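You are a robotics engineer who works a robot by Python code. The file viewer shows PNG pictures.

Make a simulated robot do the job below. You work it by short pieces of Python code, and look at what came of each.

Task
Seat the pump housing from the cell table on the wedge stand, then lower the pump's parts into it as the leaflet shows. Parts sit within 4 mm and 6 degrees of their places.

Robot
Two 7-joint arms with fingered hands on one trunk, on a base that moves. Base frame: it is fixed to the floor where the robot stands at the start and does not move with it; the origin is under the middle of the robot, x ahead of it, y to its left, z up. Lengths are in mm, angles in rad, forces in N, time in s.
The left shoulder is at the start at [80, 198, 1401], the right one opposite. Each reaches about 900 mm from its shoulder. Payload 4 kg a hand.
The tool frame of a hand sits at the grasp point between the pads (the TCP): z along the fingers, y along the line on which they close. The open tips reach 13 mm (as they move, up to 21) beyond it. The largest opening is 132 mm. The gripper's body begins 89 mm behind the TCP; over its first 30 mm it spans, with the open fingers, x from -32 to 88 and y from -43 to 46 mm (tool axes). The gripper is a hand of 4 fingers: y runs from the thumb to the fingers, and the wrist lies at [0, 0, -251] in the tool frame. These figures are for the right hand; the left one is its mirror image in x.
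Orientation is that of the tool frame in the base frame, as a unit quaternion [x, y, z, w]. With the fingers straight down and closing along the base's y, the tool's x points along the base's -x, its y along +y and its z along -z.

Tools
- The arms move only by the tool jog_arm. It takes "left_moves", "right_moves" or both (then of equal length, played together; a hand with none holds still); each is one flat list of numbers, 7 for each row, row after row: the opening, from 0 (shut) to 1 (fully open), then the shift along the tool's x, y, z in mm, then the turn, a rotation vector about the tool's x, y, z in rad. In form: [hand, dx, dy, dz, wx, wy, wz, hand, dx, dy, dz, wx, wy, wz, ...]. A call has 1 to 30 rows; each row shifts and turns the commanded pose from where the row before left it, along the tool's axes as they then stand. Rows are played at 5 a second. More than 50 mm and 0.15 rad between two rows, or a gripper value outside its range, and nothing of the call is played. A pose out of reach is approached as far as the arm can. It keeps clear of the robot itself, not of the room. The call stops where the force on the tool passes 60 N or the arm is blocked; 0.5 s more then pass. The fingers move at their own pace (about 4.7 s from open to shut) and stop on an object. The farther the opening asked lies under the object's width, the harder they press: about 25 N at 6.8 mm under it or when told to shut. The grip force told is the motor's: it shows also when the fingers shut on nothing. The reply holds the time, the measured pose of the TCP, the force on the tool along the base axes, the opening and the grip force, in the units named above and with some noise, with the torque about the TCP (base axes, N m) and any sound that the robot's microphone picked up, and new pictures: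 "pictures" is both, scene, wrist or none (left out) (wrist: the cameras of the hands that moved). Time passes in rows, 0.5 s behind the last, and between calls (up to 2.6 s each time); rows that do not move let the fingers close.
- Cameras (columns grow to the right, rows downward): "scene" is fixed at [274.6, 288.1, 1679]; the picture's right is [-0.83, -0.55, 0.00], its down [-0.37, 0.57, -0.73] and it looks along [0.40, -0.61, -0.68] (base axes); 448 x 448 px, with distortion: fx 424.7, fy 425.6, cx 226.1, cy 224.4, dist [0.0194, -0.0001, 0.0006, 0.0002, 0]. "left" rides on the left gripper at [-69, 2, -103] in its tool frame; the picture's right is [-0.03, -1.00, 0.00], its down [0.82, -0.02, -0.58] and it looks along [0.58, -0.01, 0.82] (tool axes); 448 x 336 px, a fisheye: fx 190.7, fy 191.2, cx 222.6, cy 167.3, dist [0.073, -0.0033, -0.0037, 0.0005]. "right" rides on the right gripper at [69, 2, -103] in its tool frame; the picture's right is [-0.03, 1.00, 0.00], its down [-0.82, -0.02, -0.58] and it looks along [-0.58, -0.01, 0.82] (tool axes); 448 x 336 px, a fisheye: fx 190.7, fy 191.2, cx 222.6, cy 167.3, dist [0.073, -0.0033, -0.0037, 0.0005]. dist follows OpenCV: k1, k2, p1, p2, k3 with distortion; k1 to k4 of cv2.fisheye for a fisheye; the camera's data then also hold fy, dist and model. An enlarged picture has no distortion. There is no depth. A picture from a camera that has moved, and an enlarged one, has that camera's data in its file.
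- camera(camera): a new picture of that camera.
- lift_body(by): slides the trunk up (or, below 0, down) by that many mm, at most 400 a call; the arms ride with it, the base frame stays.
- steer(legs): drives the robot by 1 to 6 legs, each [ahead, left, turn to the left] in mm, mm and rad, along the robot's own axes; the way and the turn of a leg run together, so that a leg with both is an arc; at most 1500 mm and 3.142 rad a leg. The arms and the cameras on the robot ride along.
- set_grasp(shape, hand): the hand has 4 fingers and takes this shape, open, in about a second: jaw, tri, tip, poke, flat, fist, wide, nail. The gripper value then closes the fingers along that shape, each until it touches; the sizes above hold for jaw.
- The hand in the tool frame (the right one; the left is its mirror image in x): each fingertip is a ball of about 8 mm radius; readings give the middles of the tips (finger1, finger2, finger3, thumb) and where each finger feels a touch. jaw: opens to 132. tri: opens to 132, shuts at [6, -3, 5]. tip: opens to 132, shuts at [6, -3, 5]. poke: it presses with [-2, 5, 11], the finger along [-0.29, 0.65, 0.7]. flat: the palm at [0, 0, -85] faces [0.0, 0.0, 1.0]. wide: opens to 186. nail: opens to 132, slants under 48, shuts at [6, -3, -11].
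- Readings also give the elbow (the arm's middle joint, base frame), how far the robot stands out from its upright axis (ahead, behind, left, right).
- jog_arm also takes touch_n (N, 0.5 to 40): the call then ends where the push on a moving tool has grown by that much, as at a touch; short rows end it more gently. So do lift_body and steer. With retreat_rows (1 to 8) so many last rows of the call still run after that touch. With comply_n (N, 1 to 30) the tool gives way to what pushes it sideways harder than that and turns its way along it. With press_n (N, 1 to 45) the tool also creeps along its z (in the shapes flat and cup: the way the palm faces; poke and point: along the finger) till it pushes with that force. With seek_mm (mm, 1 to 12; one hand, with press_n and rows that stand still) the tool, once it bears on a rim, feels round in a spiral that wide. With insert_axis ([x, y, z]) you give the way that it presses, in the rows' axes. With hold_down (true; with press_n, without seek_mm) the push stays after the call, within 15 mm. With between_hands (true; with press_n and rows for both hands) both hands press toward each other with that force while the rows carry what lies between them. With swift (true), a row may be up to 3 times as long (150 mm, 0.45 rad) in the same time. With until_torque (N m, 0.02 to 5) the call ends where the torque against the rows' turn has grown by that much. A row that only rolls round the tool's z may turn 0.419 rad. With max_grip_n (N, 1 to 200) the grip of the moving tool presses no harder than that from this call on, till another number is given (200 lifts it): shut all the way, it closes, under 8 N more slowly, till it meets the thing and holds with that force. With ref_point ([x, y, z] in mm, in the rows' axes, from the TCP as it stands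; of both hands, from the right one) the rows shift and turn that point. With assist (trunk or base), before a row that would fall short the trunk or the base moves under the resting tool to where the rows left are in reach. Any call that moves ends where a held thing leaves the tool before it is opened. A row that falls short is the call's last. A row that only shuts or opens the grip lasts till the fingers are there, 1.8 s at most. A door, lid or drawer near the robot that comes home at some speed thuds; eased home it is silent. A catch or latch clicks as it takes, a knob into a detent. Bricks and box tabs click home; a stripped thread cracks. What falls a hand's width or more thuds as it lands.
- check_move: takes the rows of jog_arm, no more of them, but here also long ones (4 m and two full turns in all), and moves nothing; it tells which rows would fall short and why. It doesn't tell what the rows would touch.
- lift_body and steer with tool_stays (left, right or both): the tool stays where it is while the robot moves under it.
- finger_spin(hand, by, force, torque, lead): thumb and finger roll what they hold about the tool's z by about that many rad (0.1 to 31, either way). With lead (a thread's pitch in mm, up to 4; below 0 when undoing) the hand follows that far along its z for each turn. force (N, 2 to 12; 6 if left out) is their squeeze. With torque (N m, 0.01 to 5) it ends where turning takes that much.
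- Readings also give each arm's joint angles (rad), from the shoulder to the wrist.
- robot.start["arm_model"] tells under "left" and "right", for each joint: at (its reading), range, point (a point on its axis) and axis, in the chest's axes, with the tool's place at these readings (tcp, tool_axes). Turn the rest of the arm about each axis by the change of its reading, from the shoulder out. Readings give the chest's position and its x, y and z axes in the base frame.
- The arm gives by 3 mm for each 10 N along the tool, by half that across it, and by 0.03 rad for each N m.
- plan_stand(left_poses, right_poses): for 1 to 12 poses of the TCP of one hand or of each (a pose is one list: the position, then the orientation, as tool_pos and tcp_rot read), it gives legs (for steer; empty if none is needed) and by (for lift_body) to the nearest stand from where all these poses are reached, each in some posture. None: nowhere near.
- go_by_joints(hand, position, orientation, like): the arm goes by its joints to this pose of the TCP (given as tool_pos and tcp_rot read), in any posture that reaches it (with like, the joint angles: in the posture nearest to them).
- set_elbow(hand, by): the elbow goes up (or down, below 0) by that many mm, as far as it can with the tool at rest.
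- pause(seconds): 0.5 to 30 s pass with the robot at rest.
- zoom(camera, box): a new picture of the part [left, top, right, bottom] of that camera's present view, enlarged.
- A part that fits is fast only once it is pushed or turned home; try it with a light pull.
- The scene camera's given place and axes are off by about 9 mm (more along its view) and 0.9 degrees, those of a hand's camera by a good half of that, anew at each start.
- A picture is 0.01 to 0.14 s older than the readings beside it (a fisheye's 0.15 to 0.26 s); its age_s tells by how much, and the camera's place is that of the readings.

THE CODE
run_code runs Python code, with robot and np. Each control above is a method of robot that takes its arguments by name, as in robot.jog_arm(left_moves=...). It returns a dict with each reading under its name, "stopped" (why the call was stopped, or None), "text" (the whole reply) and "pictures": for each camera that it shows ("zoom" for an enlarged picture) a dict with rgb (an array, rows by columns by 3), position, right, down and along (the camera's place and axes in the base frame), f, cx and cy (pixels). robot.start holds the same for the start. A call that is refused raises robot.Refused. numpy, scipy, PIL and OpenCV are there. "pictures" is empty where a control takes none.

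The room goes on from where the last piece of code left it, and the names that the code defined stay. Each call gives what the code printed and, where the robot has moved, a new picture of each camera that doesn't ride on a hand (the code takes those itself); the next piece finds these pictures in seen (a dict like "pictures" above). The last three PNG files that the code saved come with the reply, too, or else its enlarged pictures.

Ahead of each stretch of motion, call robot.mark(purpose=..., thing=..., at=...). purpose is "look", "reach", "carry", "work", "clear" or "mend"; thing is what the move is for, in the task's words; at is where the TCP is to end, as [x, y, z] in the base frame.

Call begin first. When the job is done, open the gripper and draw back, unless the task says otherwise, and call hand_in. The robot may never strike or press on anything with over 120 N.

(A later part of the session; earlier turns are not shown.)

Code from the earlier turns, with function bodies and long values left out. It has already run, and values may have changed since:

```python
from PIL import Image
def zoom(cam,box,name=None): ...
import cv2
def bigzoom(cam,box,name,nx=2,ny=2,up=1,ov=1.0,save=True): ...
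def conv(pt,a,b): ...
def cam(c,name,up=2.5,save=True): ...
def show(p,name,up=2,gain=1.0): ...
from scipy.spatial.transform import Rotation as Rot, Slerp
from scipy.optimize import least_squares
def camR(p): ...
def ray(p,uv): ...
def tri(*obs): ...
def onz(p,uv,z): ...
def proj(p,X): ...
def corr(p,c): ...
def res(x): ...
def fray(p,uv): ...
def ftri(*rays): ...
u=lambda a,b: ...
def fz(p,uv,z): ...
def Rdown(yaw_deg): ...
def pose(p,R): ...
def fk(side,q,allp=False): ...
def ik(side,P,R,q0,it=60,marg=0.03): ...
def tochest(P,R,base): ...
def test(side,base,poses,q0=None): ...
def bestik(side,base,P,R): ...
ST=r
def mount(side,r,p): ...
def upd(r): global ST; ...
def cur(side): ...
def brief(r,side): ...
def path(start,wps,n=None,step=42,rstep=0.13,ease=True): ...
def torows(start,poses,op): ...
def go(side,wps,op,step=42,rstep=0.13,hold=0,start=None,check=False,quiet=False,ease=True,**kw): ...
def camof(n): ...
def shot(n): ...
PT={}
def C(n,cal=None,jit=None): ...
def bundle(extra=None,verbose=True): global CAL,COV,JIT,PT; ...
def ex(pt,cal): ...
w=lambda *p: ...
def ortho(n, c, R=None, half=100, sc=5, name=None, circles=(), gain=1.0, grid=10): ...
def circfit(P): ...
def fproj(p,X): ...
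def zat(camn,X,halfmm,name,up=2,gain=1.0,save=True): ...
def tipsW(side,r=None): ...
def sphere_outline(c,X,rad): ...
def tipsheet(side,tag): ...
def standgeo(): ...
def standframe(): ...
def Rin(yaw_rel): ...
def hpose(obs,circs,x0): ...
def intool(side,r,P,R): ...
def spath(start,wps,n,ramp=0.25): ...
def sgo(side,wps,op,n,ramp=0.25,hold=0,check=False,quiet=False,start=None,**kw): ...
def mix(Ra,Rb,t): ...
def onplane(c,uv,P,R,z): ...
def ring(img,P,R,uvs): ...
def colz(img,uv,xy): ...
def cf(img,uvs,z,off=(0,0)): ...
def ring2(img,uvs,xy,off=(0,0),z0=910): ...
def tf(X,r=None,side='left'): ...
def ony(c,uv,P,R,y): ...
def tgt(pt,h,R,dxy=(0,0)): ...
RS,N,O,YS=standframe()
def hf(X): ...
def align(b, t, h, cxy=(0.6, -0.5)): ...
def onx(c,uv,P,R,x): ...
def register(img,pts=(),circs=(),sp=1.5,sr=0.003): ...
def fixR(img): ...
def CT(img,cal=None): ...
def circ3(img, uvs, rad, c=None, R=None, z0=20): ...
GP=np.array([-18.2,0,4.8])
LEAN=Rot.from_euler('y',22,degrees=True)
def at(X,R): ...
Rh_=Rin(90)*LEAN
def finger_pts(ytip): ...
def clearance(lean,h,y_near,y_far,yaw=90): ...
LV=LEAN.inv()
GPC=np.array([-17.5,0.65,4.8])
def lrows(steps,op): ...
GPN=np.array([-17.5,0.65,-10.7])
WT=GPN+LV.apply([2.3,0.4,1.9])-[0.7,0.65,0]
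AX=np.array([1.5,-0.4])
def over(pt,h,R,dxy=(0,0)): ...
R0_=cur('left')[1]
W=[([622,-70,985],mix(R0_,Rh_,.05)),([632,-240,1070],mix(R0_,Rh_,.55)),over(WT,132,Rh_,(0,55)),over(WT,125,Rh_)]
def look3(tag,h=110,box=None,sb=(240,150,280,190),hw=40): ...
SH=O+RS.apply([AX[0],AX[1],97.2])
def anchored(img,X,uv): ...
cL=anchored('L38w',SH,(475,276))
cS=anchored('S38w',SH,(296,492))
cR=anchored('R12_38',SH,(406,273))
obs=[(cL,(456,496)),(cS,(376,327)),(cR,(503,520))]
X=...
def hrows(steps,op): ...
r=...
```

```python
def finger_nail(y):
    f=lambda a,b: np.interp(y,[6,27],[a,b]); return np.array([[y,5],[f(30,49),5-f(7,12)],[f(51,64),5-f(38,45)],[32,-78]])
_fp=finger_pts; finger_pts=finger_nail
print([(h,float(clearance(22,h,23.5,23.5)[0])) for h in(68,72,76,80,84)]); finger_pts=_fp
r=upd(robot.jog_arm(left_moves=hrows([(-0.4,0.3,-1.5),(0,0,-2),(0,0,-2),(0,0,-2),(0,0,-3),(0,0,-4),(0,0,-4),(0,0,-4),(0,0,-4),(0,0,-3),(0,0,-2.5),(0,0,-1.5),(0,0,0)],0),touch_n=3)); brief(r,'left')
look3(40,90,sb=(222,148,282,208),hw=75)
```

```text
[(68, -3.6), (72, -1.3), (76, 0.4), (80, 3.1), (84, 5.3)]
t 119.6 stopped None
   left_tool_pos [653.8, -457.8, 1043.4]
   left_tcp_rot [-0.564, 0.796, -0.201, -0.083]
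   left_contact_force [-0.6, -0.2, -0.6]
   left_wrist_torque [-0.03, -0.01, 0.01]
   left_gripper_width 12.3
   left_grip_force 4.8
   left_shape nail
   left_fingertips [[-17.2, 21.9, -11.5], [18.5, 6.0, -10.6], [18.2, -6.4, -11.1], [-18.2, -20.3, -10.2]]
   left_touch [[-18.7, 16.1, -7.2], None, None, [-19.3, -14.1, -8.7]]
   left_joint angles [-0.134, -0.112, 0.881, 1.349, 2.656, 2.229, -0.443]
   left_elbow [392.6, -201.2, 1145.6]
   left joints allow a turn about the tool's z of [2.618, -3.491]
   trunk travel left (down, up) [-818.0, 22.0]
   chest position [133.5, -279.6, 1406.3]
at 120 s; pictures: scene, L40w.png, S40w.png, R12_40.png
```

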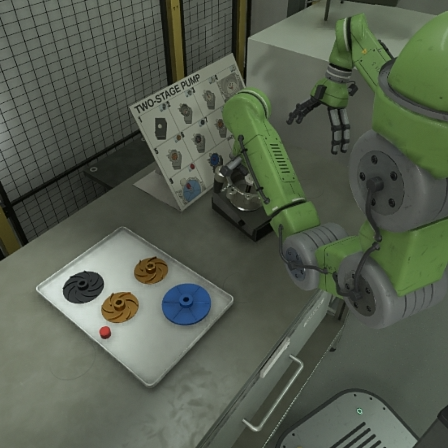

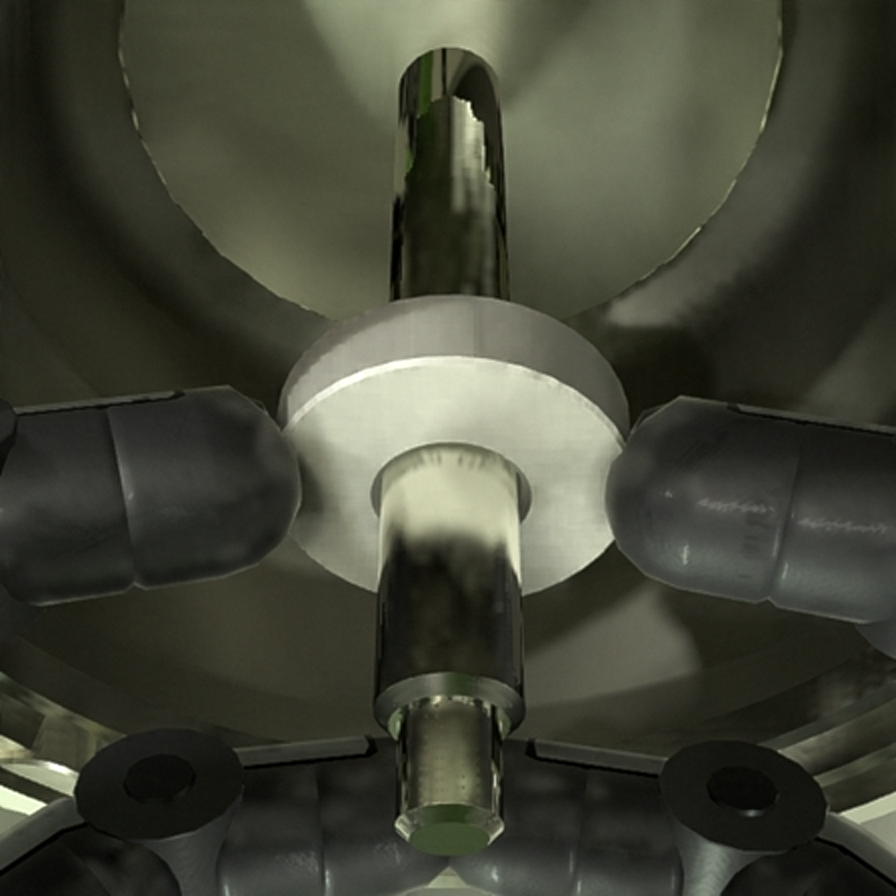

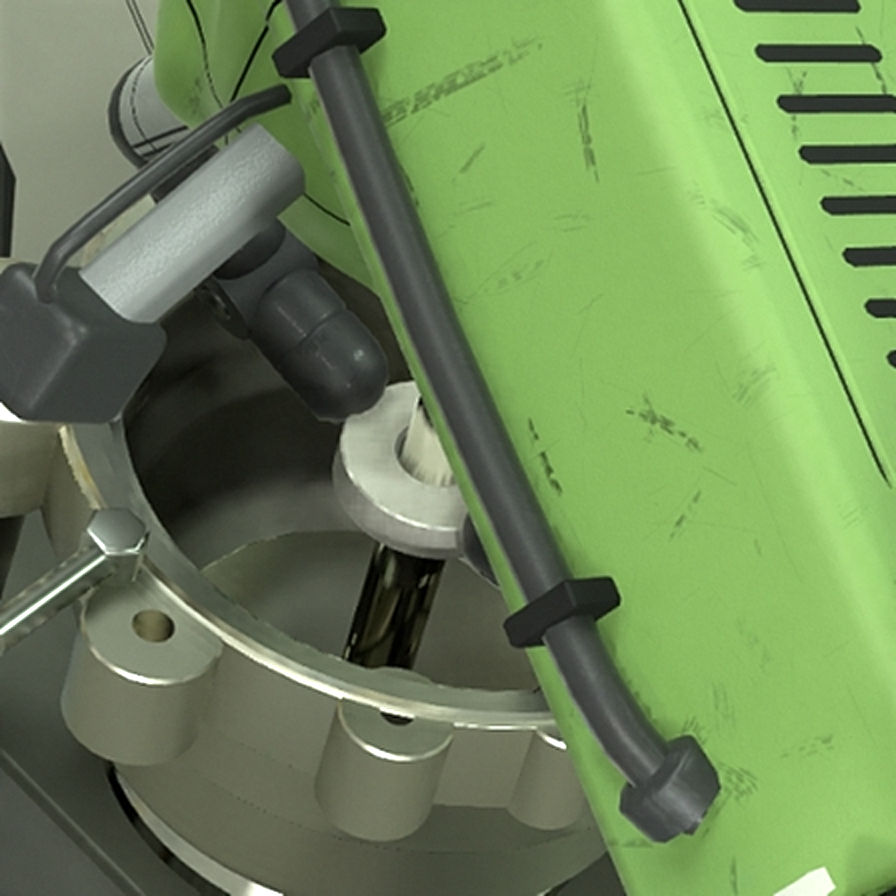

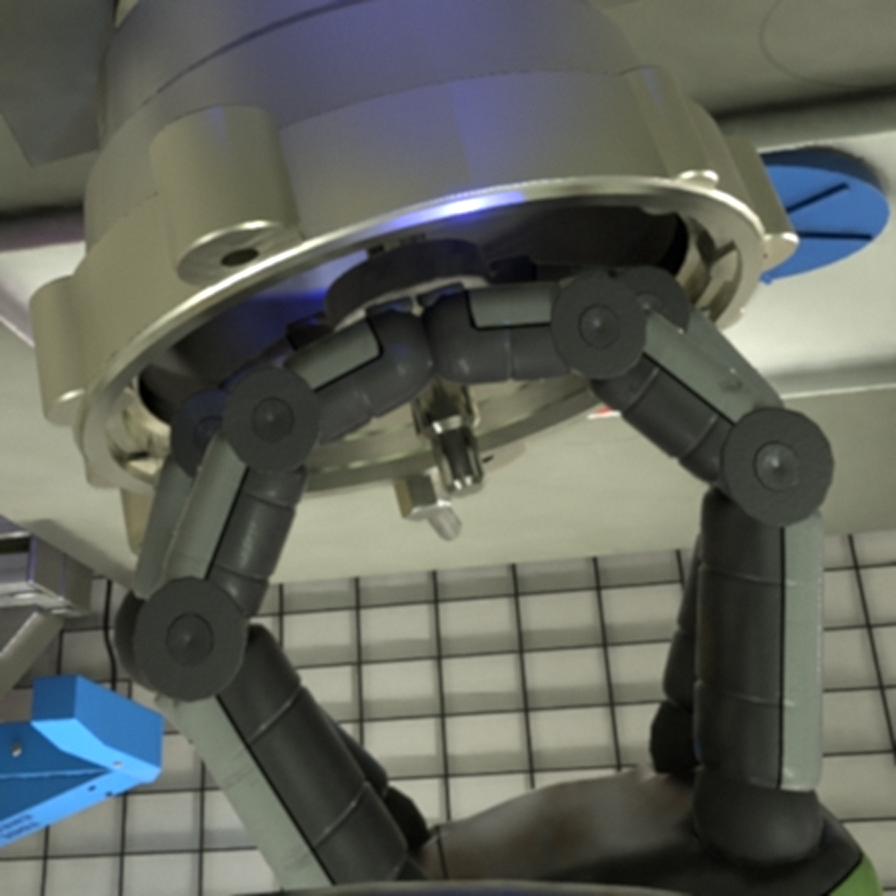

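```python
robot.mark(purpose='clear',thing='washer',at=list(map(float,cur('left')[0]+N*48)))
r=upd(robot.jog_arm(left_moves=hrows([(0,0,0)]*4,0.235))); brief(r,'left')
look3(41,90,box=[150,40,300,190],sb=(222,148,282,208),hw=75)
```

```text
t 121.5 stopped None
   left_tool_pos [654.2, -457.6, 1043.6]
   left_tcp_rot [-0.564, 0.796, -0.201, -0.083]
   left_contact_force [0.5, 0.0, -0.2]
   left_mean force [-0.05, 0.0, 0.07]
   left_wrist_torque [-0.01, -0.02, 0.04]
   left_gripper_width 31.3
   left_grip_force 0.0
   left_shape nail
   left_fingertips [[-18.3, 23.8, -11.2], [18.6, 22.6, -10.6], [18.6, -24.4, -11.0], [-19.1, -23.2, -11.1]]
   left_joint angles [-0.133, -0.11, 0.881, 1.347, 2.655, 2.229, -0.443]
   left_elbow [395.7, -199.2, 1145.5]
   left joints allow a turn about the tool's z of [2.618, -3.491]
   trunk travel left (down, up) [-818.0, 22.0]
   chest position [133.5, -279.4, 1406.4]
at 122 s; pictures: scene, L41w.png, S41w.png, R12_41.png
```

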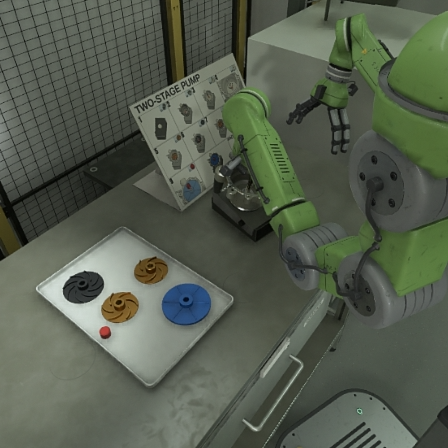

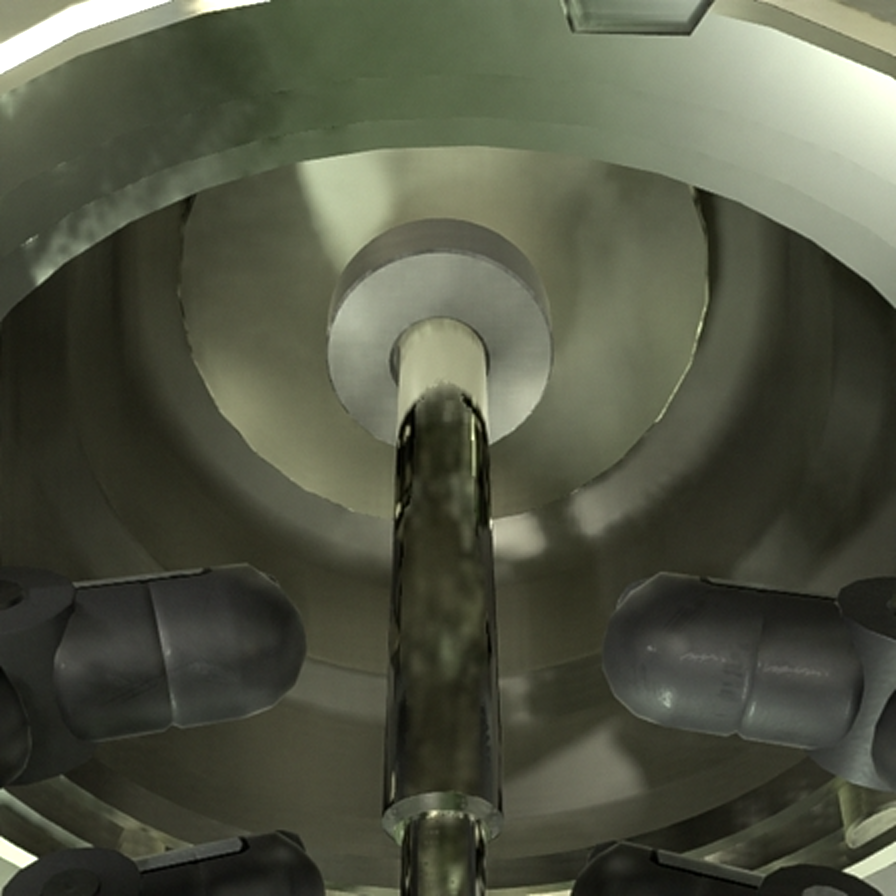

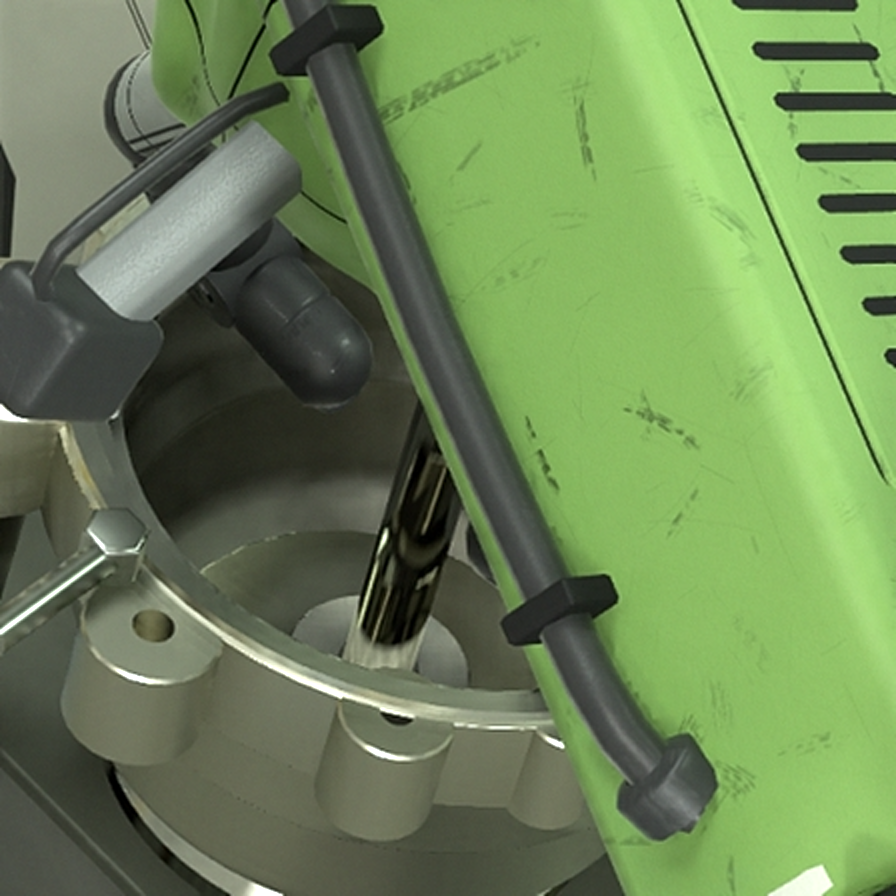

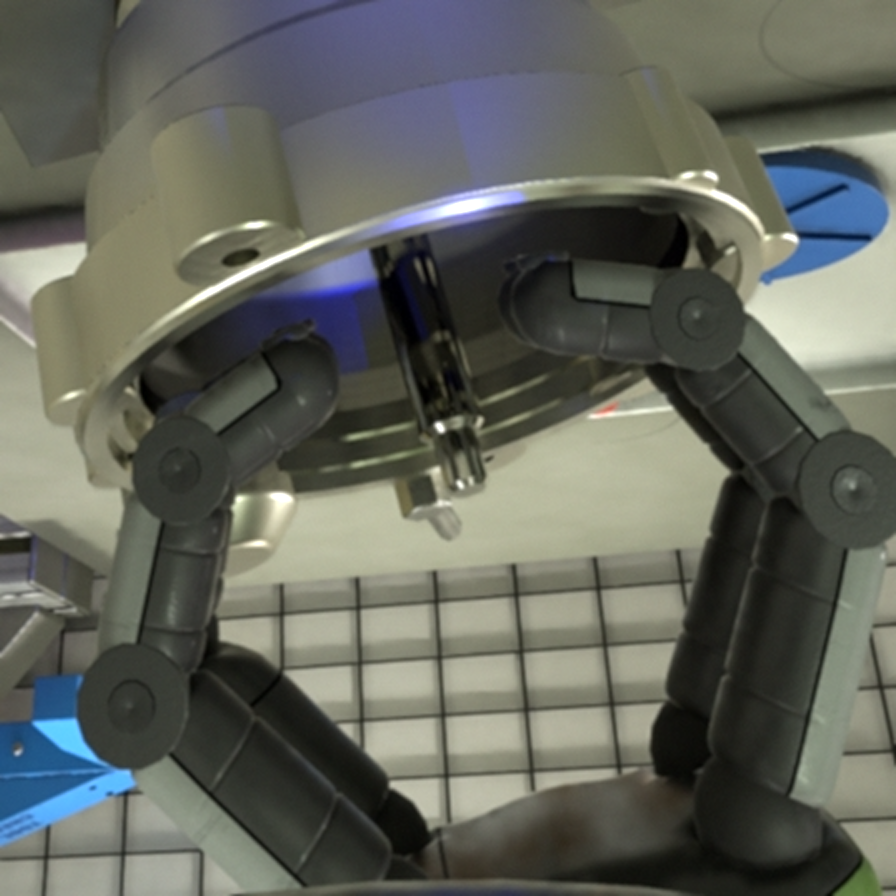

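```python
print('washer top',hf(circ3('L41w',[(328,355),(440,252),(553,355),(380,438),(505,436),(362,282),(520,282)],16.0,c=C('L41w'),R=RS,z0=RS.inv().apply(O)[2]+25)[0]),'disc top',hf(circ3('L41w',[(178,290),(708,270),(245,452),(380,517),(575,492),(660,420)],37.3,c=C('L41w'),R=RS,z0=RS.inv().apply(O)[2]+17)[0]))
rect=np.asarray(Image.open('rect.png'))
ims=[cv2.resize(rect[555:815,x:x+200],None,fx=3,fy=3,interpolation=cv2.INTER_CUBIC) for x in (120,502,886)]
Image.fromarray(np.hstack(ims)).save('panels.png')
p=cam('right','R12_41f',2)
p=cam('left','L41f',2)
```

```text
washer top [-0.07 -0.16 21.8 ] disc top [-0.18  2.61 18.01]
at 122 s; pictures: panels.png, R12_41f.png, L41f.png
```

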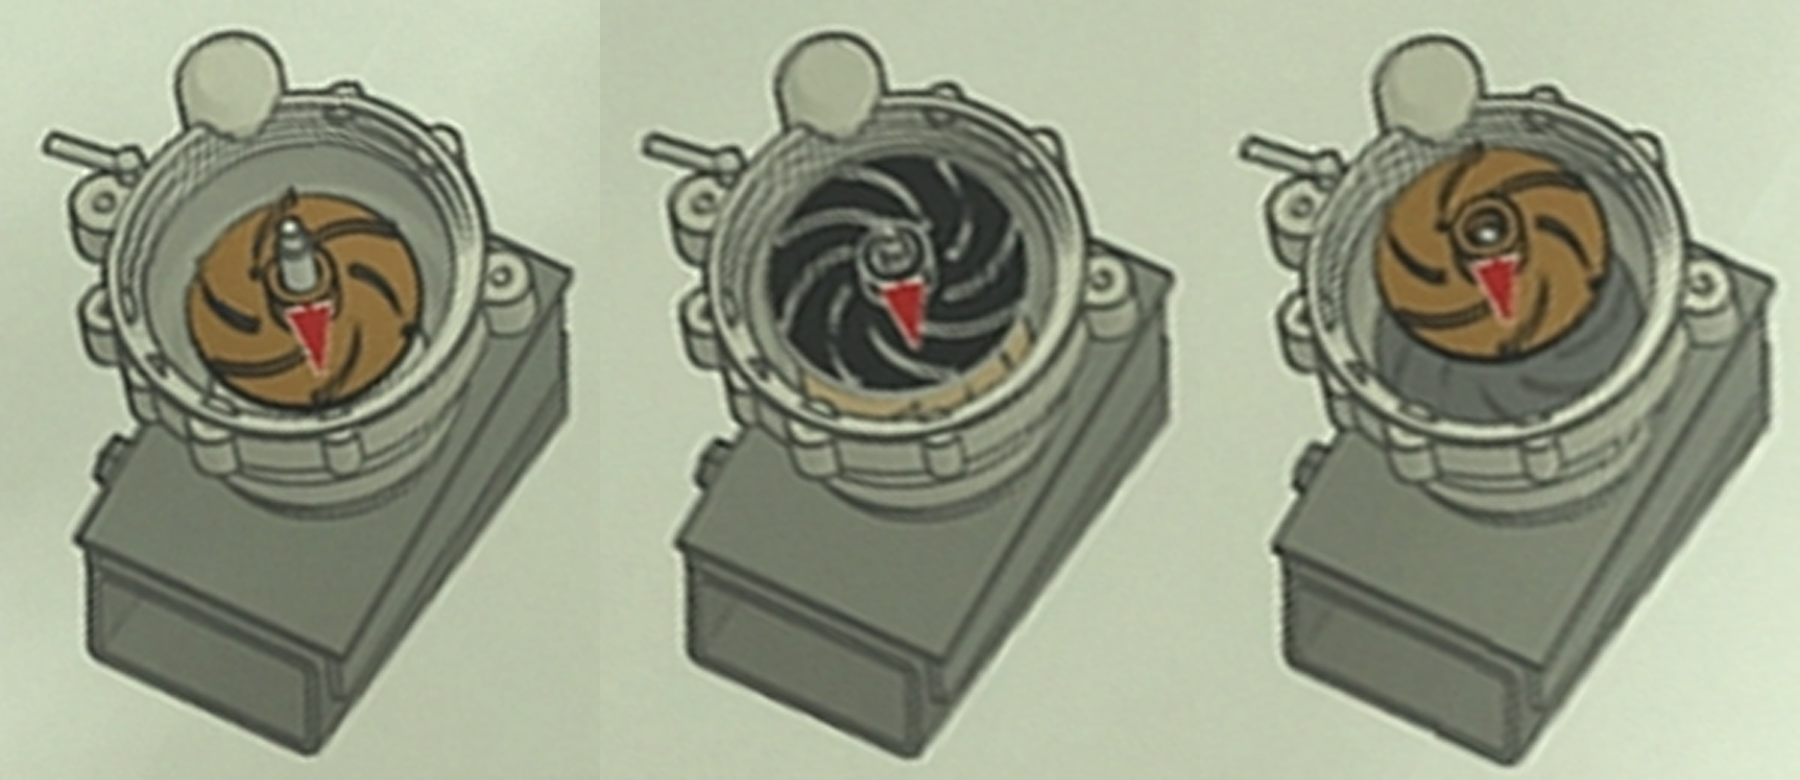

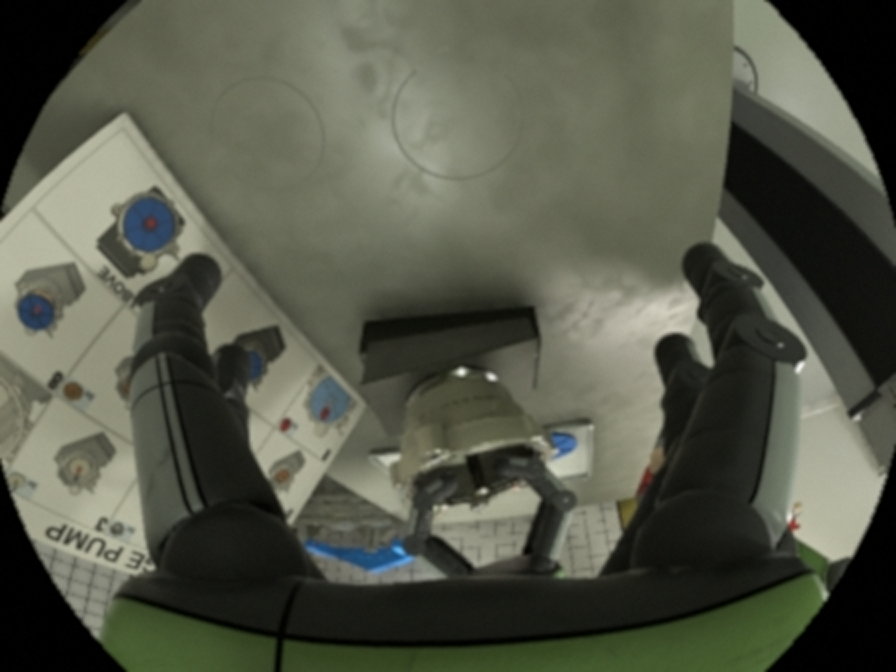

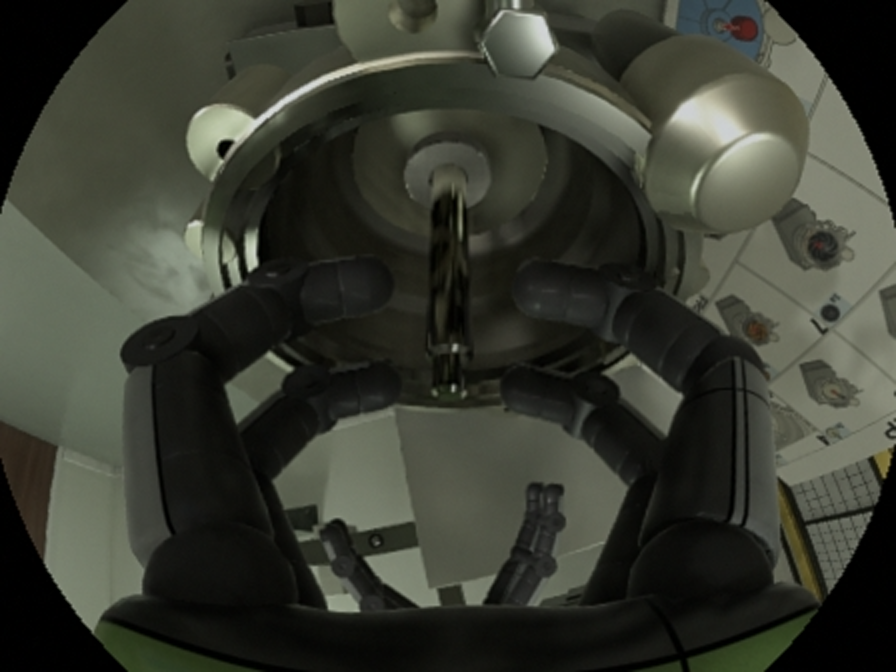

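```python
ims=[ortho('tray',np.r_[PT['impB'][:2],914],half=46,sc=6,circles=(19,)),ortho('tray',np.r_[PT['impA'][:2],914],half=46,sc=6,circles=(19,)),ortho('tray',np.r_[PT['diff'][:2],911.3],half=46,sc=6,circles=(19,),gain=2.5)]
Image.fromarray(np.hstack(ims)).save('sheet.png')
def vanes(n,th0,k,r1):
    r=np.linspace(18.3,r1,40); return np.vstack([np.c_[r*np.cos(np.radians(th0+360*i/n+k*np.log(r/19))),r*np.sin(np.radians(th0+360*i/n+k*np.log(r/19)))] for i in range(n)])
def gripclear(V,yaw,rs=(17.5,20,23),lean=22):
    # level frame of the hand: x away from the camera, y the pinch line
    ex_=Rdown(yaw).apply([1,0,0])[:2]; ey=Rdown(yaw).apply([0,1,0])[:2]; b=[];nl=[]
    for sg in(1,-1):
        b.append(min(np.linalg.norm(V-sg*r*ey,axis=1).min()-1.2 for r in rs))
        nl.append(min(np.linalg.norm(V-(sg*(r+dy)*ey+x*ex_),axis=1).min()-1.2 for r in rs for dy in(0,2) for x in np.array([-4.6,-2,0,2,4.6])+10*np.sin(np.radians(lean))))
    return np.round(b,1),np.round(nl,1)
V=vanes(6,0,-79,39.6)
for yaw in range(30,90,5): print(yaw,*gripclear(V,yaw))
for k in ('rib1','rib2','rib3','rib4'): d=PT[k]-PT['cover']; print(np.degrees(np.arctan2(d[1],d[0]))%60)
```

```text
30 [-0.4 -0.4] [-0.9 -0.9]
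35 [-0.2 -0.2] [-0.4 -1. ]
40 [1.1 1.1] [ 0.3 -1. ]
45 [2.6 2.6] [-1. -1.]
50 [4.2 4.2] [-0.9 -0.8]
55 [3.9 3.9] [-0.7 -0.8]
60 [2.5 2.5] [-0.8 -0. ]
65 [1.2 1.2] [-1.1 -0.8]
70 [0. 0.] [-1.  -0.6]
75 [-0.8 -0.8] [-1.1 -0.9]
80 [-0. -0.] [-1.1 -0.9]
85 [-0.8 -0.8] [-0.6 -0.9]
30.827719880002505
30.839723944485407
30.510300416786635
31.056187223309593
at 122 s; pictures: sheet.png
```

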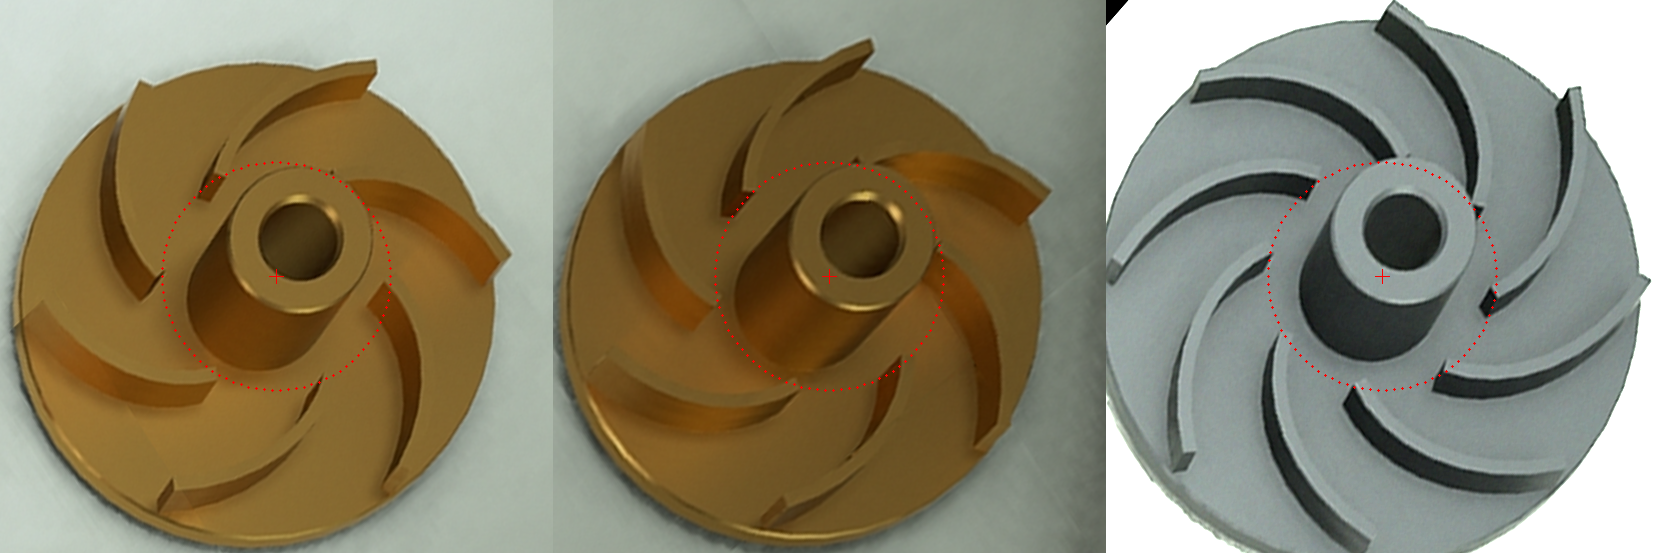

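```python
st=cur('left')
robot.mark(purpose='clear',thing='washer',at=list(map(float,st[0]+N*54)))
r=sgo('left',[(st[0]+N*54,st[1])],0.235,5,0.35,quiet=True); print(r['stopped'])
RgA=Rdown(97)*LEAN
robot.mark(purpose='reach',thing='first impeller',at=list(map(float,at(PT['impA']-[0,0,1.5],RgA)[0])))
r=upd(robot.set_grasp(shape='tri',hand='left')); print(r['left_contact_force'])
R0_=cur('left')[1]
W=[at([680,-330,1075],mix(R0_,RgA,.3)),at([750,-190,990],mix(R0_,RgA,.9)),at(PT['impA']+[0,0,16],RgA)]
r=sgo('left',W,0.23,18,hold=2)
q=show(zoom('left',[145,45,305,205]),'L42w',2.4,1.3)
q=show(zoom('scene',[125,240,175,290]),'S42w',2,1.3)
```

```text
None
[0.0, -0.3, 0.3]
t 128.7 stopped None
   left_tool_pos [764.2, -181.2, 949.3]
   left_tcp_rot [0.738, -0.647, 0.145, 0.127]
   left_contact_force [-0.1, 0.2, -1.0]
   left_mean force [0.09, 0.06, -0.01]
   left_wrist_torque [-0.02, 0.02, 0.0]
   left_gripper_width 30.8
   left_grip_force 0.1
   left_shape tri
   left_fingertips [[-17.2, 22.6, 4.6], [17.5, 22.8, 6.2], [17.8, -23.1, 5.0], [-18.9, -23.0, 4.8]]
   left_joint angles [0.539, 0.084, 0.705, 1.023, 2.747, 2.227, -0.675]
   left_elbow [445.7, -115.9, 1146.9]
   left joints allow a turn about the tool's z of [2.269, -3.665]
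   trunk travel left (down, up) [-818.0, 22.0]
   chest position [134.3, -278.1, 1407.6]
at 129 s; pictures: scene, L42w.png, S42w.png
```

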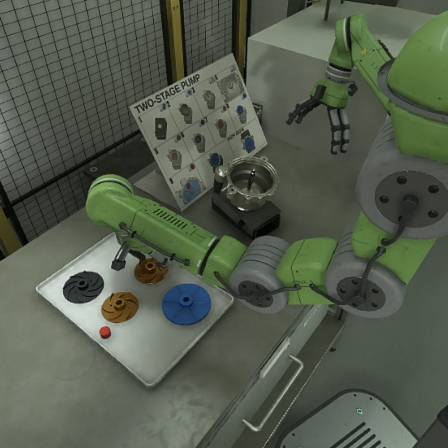

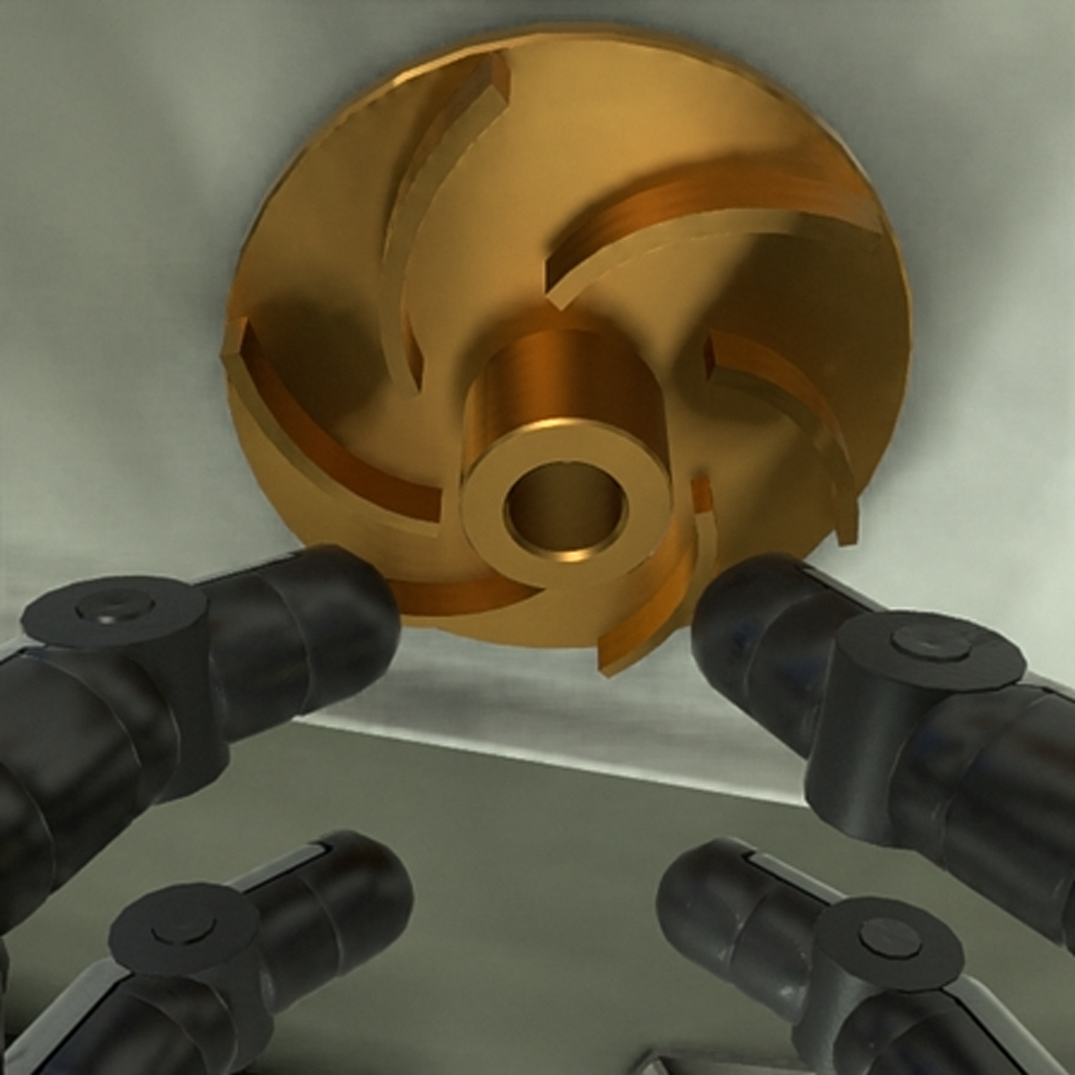

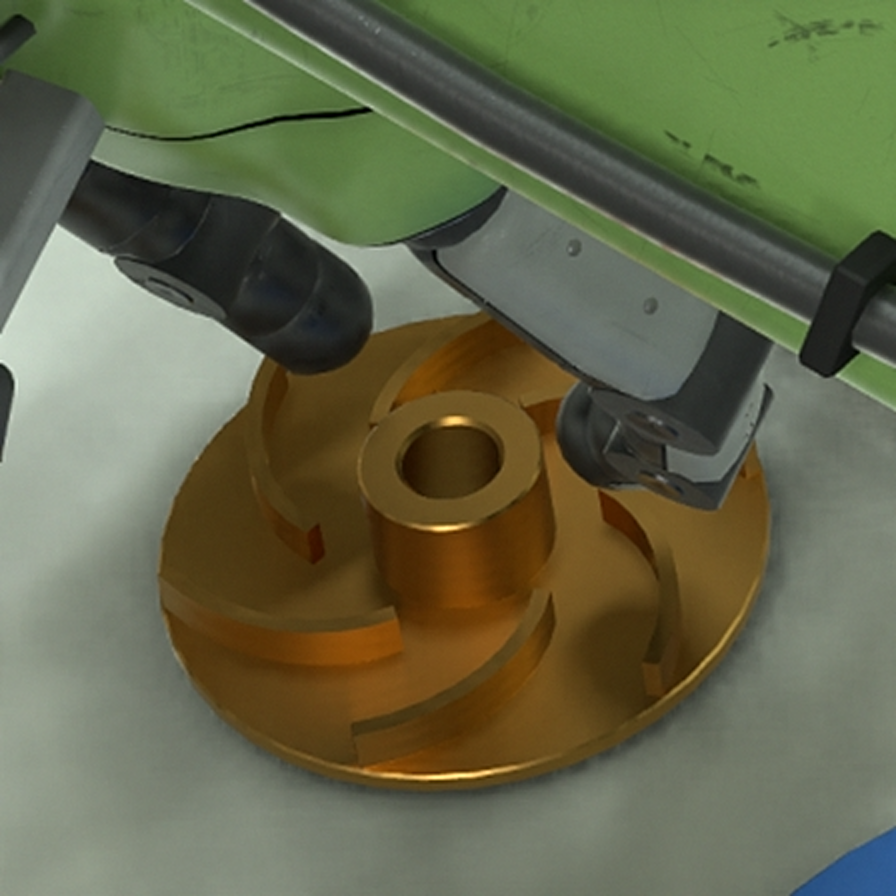

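```python
def part(img,rings,z0=20,c=None,R=None,free_tilt=False):
    # coaxial rings [(radius, depth under the top, pixels)] -> top centre
    c=c or CT(img); R=R or LV; Pz=np.zeros(3)
    x0=R.apply(np.mean([onplane(c,uv,Pz,R,z0) for uv in rings[0][2]],0))
    def res(x):
        Rx=R*Rot.from_rotvec([x[3],x[4],0])
        return [np.linalg.norm(onplane(c,uv,x[:3],Rx,dz)[:2])-rad for rad,dz,uvs in rings for uv in uvs]+list(x[3:]*(0.3 if free_tilt else 100))
    s=least_squares(res,np.r_[x0,0,0]); return s.x[:3],s.x[3:]*57.3,np.abs(s.fun).max().round(2)
hub=[(461,510),(566,418),(671,510),(566,593),(492,570),(640,570),(492,447),(640,447)]
X,t,e=part('L42w',[(11.95,0.3,hub)]); print(LEAN.apply(X-GPC),e)
X,t,e=part('L42w',[(11.95,0.3,hub),(39.9,15.8,[(225,330),(912,340),(570,33),(560,647),(290,530),(830,537),(300,150),(835,143)])]); print(LEAN.apply(X-GPC),e)
print('kin',LEAN.apply(tf(PT['impA'])-GP))
print([round(float(np.degrees(np.arctan2(*(onplane(CT('L42w'),uv,X,LV,9.5)[1::-1])))%60),1) for uv in [(553,300),(707,385),(705,512),(438,527),(412,388)]])
```

```text
[-2.63 -2.   14.87] 0.47
[-2.53 -2.   15.41] 0.85
kin [-1.69 -2.86 14.49]
[53.2, 56.1, 52.6, 54.8, 56.8]
at 129 s; pictures: none, as the robot has not moved
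```

```python
def down(dx,dy,dz,op,extra=4):
    steps=[(dx*.45,dy*.45,dz*.25),(dx*.45,dy*.45,dz*.3),(dx*.1,dy*.1,dz*.22),(0,0,dz*.13),(0,0,dz*.1)]+[(0,0,1)]*extra
    p0=cur('left')[0]; r=upd(robot.jog_arm(left_moves=lrows(steps,op)+lrows([(0,0,0)],op),touch_n=2)); print(r['stopped'],cur('left')[0]-p0,r['left_contact_force']); return r
robot.mark(purpose='reach',thing='first impeller',at=list(map(float,at(PT['impA']-[0,0,1.5],RgA)[0])))
r=down(-2.3,-2.1,15,0.23,4)
q=show(zoom('left',[145,45,305,205]),'L43w',2.4,1.3)
q=show(zoom('scene',[125,240,175,290]),'S43w',2,1.3)
```

```text
stopped in row 10 (left hand): the force on the tool changed by as much as was asked; the commanded pose now lies on the row's line, as far along as the tool got [  2.1   3.9 -18. ] [0.6, -1.0, 2.5]
at 131 s; pictures: scene, L43w.png, S43w.png
```

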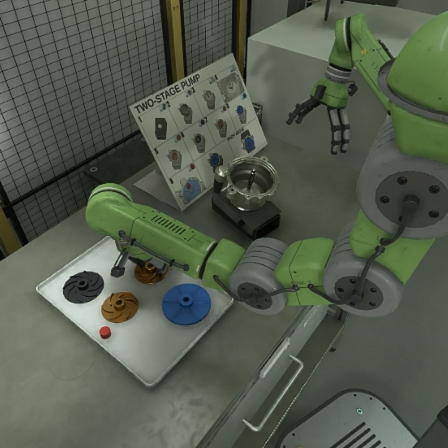

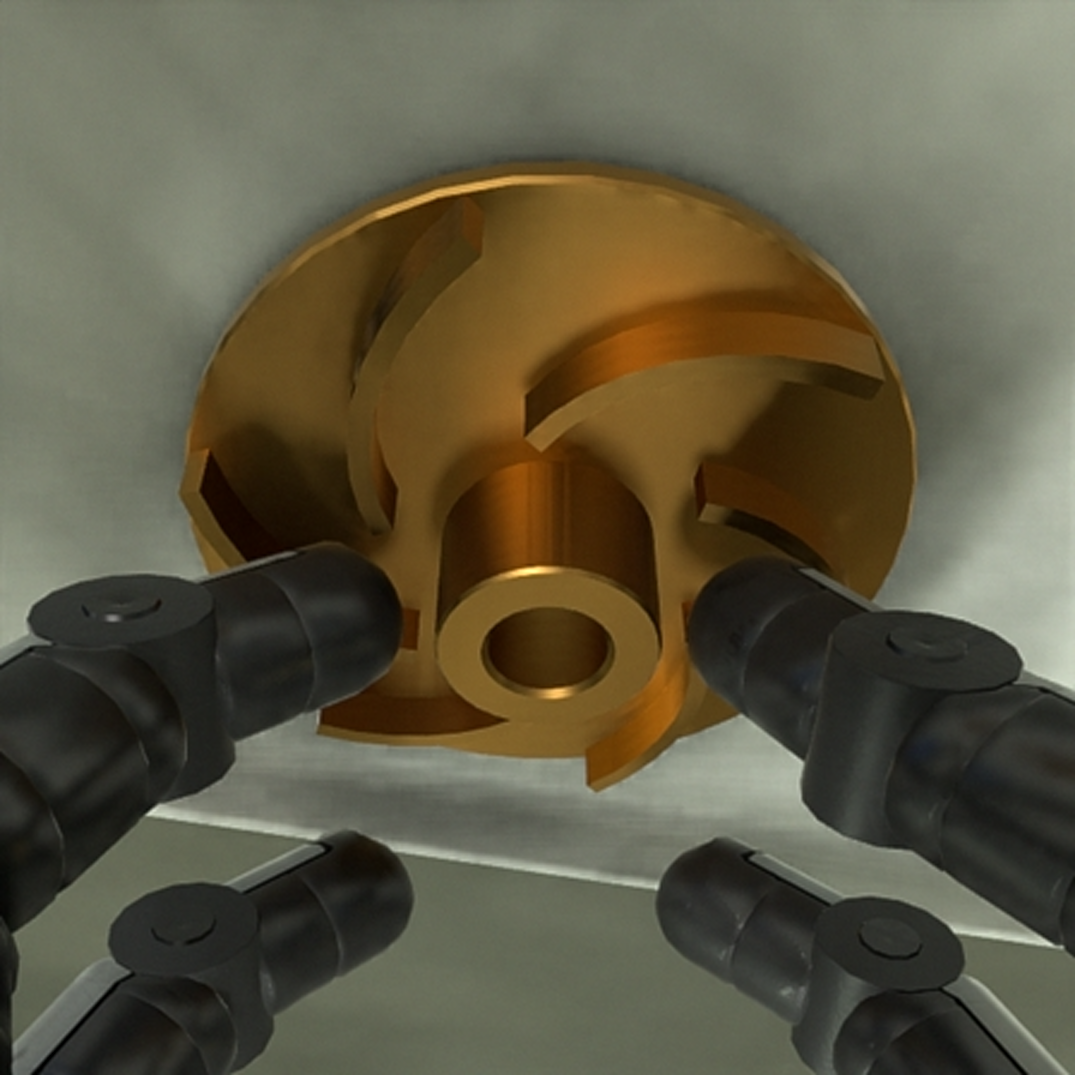

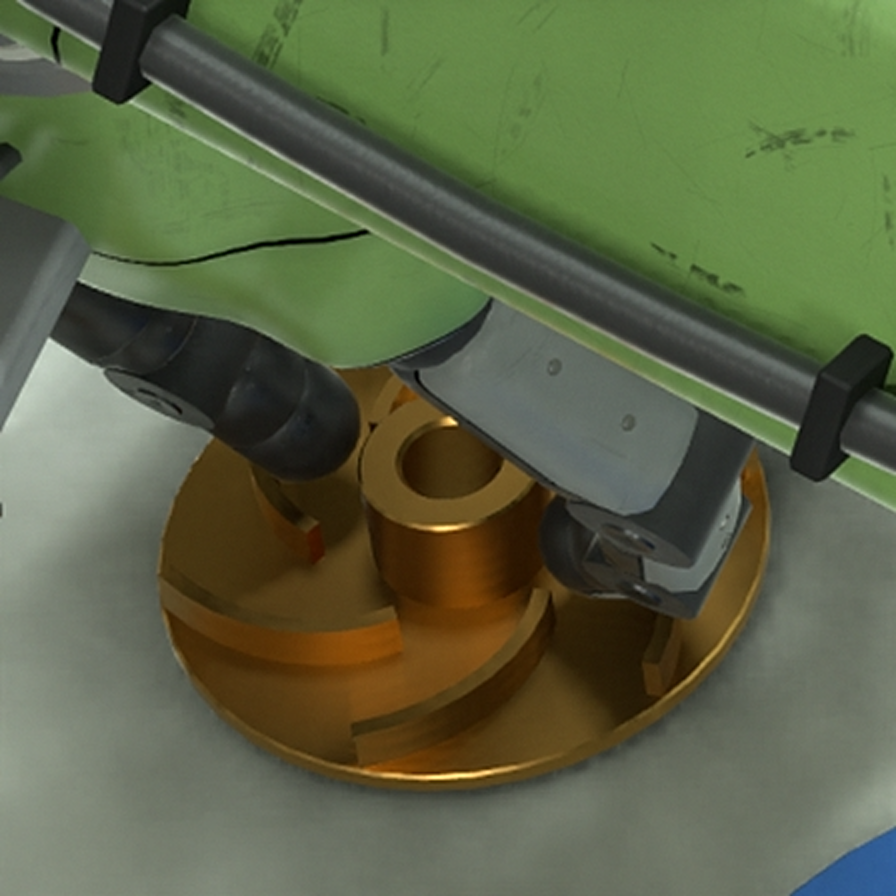

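```python
X,t,e=part('L43w',[(11.95,0.3,[(436,650),(548,565),(661,650),(470,702),(626,702),(472,591),(626,591)]),(39.9,15.8,[(187,450),(915,460),(555,173),(545,757),(270,280),(835,280)])],0); d=LEAN.apply(X-GPC); print(d,e)
dx=float(np.clip(d[0]*.7,-1.5,1.5))
r=upd(robot.jog_arm(left_moves=lrows([(dx,d[1],-0.6)],0.23)+[0,0,0,0,0,0,0]*3,max_grip_n=15)); brief(r,'left')
q=show(zoom('left',[145,45,305,205]),'L44w',2.4,1.3)
if r['left_grip_force']>8:
    Rh1=Rin(82)*LEAN
    robot.mark(purpose='carry',thing='first impeller',at=list(map(float,at(O+N*58,Rh1)[0])))
    r=upd(robot.jog_arm(left_moves=lrows([(0,0,-d) for d in (1.5,3,4,3,1,0,0)],0))); brief(r,'left')
    q=show(zoom('left',[145,45,305,205]),'L45w',2.4,1.3)
```

```text
[ 0.66 -0.1  -2.52] 0.47
t 133.3 stopped None
   left_tool_pos [766.8, -177.8, 931.0]
   left_tcp_rot [0.738, -0.647, 0.146, 0.127]
   left_contact_force [0.2, 0.3, 0.4]
   left_mean force [-0.12, 0.24, -0.07]
   left_wrist_torque [-0.01, 0.0, 0.0]
   left_gripper_width 11.9
   left_grip_force 15.0
   left_shape tri
   left_fingertips [[-18.2, 17.3, 5.7], [17.3, 6.1, 4.0], [18.8, -4.3, 5.4], [-19.0, -17.3, 5.4]]
   left_touch [[-19.2, 12.2, 3.7], None, None, [-17.4, -11.6, 4.4]]
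   left_joint angles [0.548, 0.105, 0.656, 1.004, 2.786, 2.161, -0.66]
   left_elbow [445.3, -113.9, 1139.6]
   left joints allow a turn about the tool's z of [2.269, -3.665]
   trunk travel left (down, up) [-816.0, 24.0]
   chest position [134.6, -278.0, 1407.5]
t 134.8 stopped None
   left_tool_pos [766.8, -178.8, 945.4]
   left_tcp_rot [0.738, -0.647, 0.146, 0.127]
   left_contact_force [0.1, 0.5, -2.7]
   left_mean force [-0.24, -0.4, -2.02]
   left_wrist_torque [-0.04, 0.0, 0.02]
   left_gripper_width 11.9
   left_grip_force 14.9
   left_shape tri
   left_fingertips [[-18.2, 17.3, 5.7], [17.3, 6.1, 4.0], [18.8, -4.3, 5.4], [-19.0, -17.3, 5.4]]
   left_touch [[-20.3, 11.4, 4.3], None, None, [-17.9, -12.6, 5.0]]
   left_joint angles [0.546, 0.098, 0.688, 1.012, 2.759, 2.21, -0.675]
   left_elbow [448.1, -117.2, 1144.1]
   left joints allow a turn about the tool's z of [2.269, -3.665]
   trunk travel left (down, up) [-816.0, 24.0]
   chest position [134.6, -278.0, 1407.5]
at 135 s; pictures: scene, L44w.png, L45w.png
```

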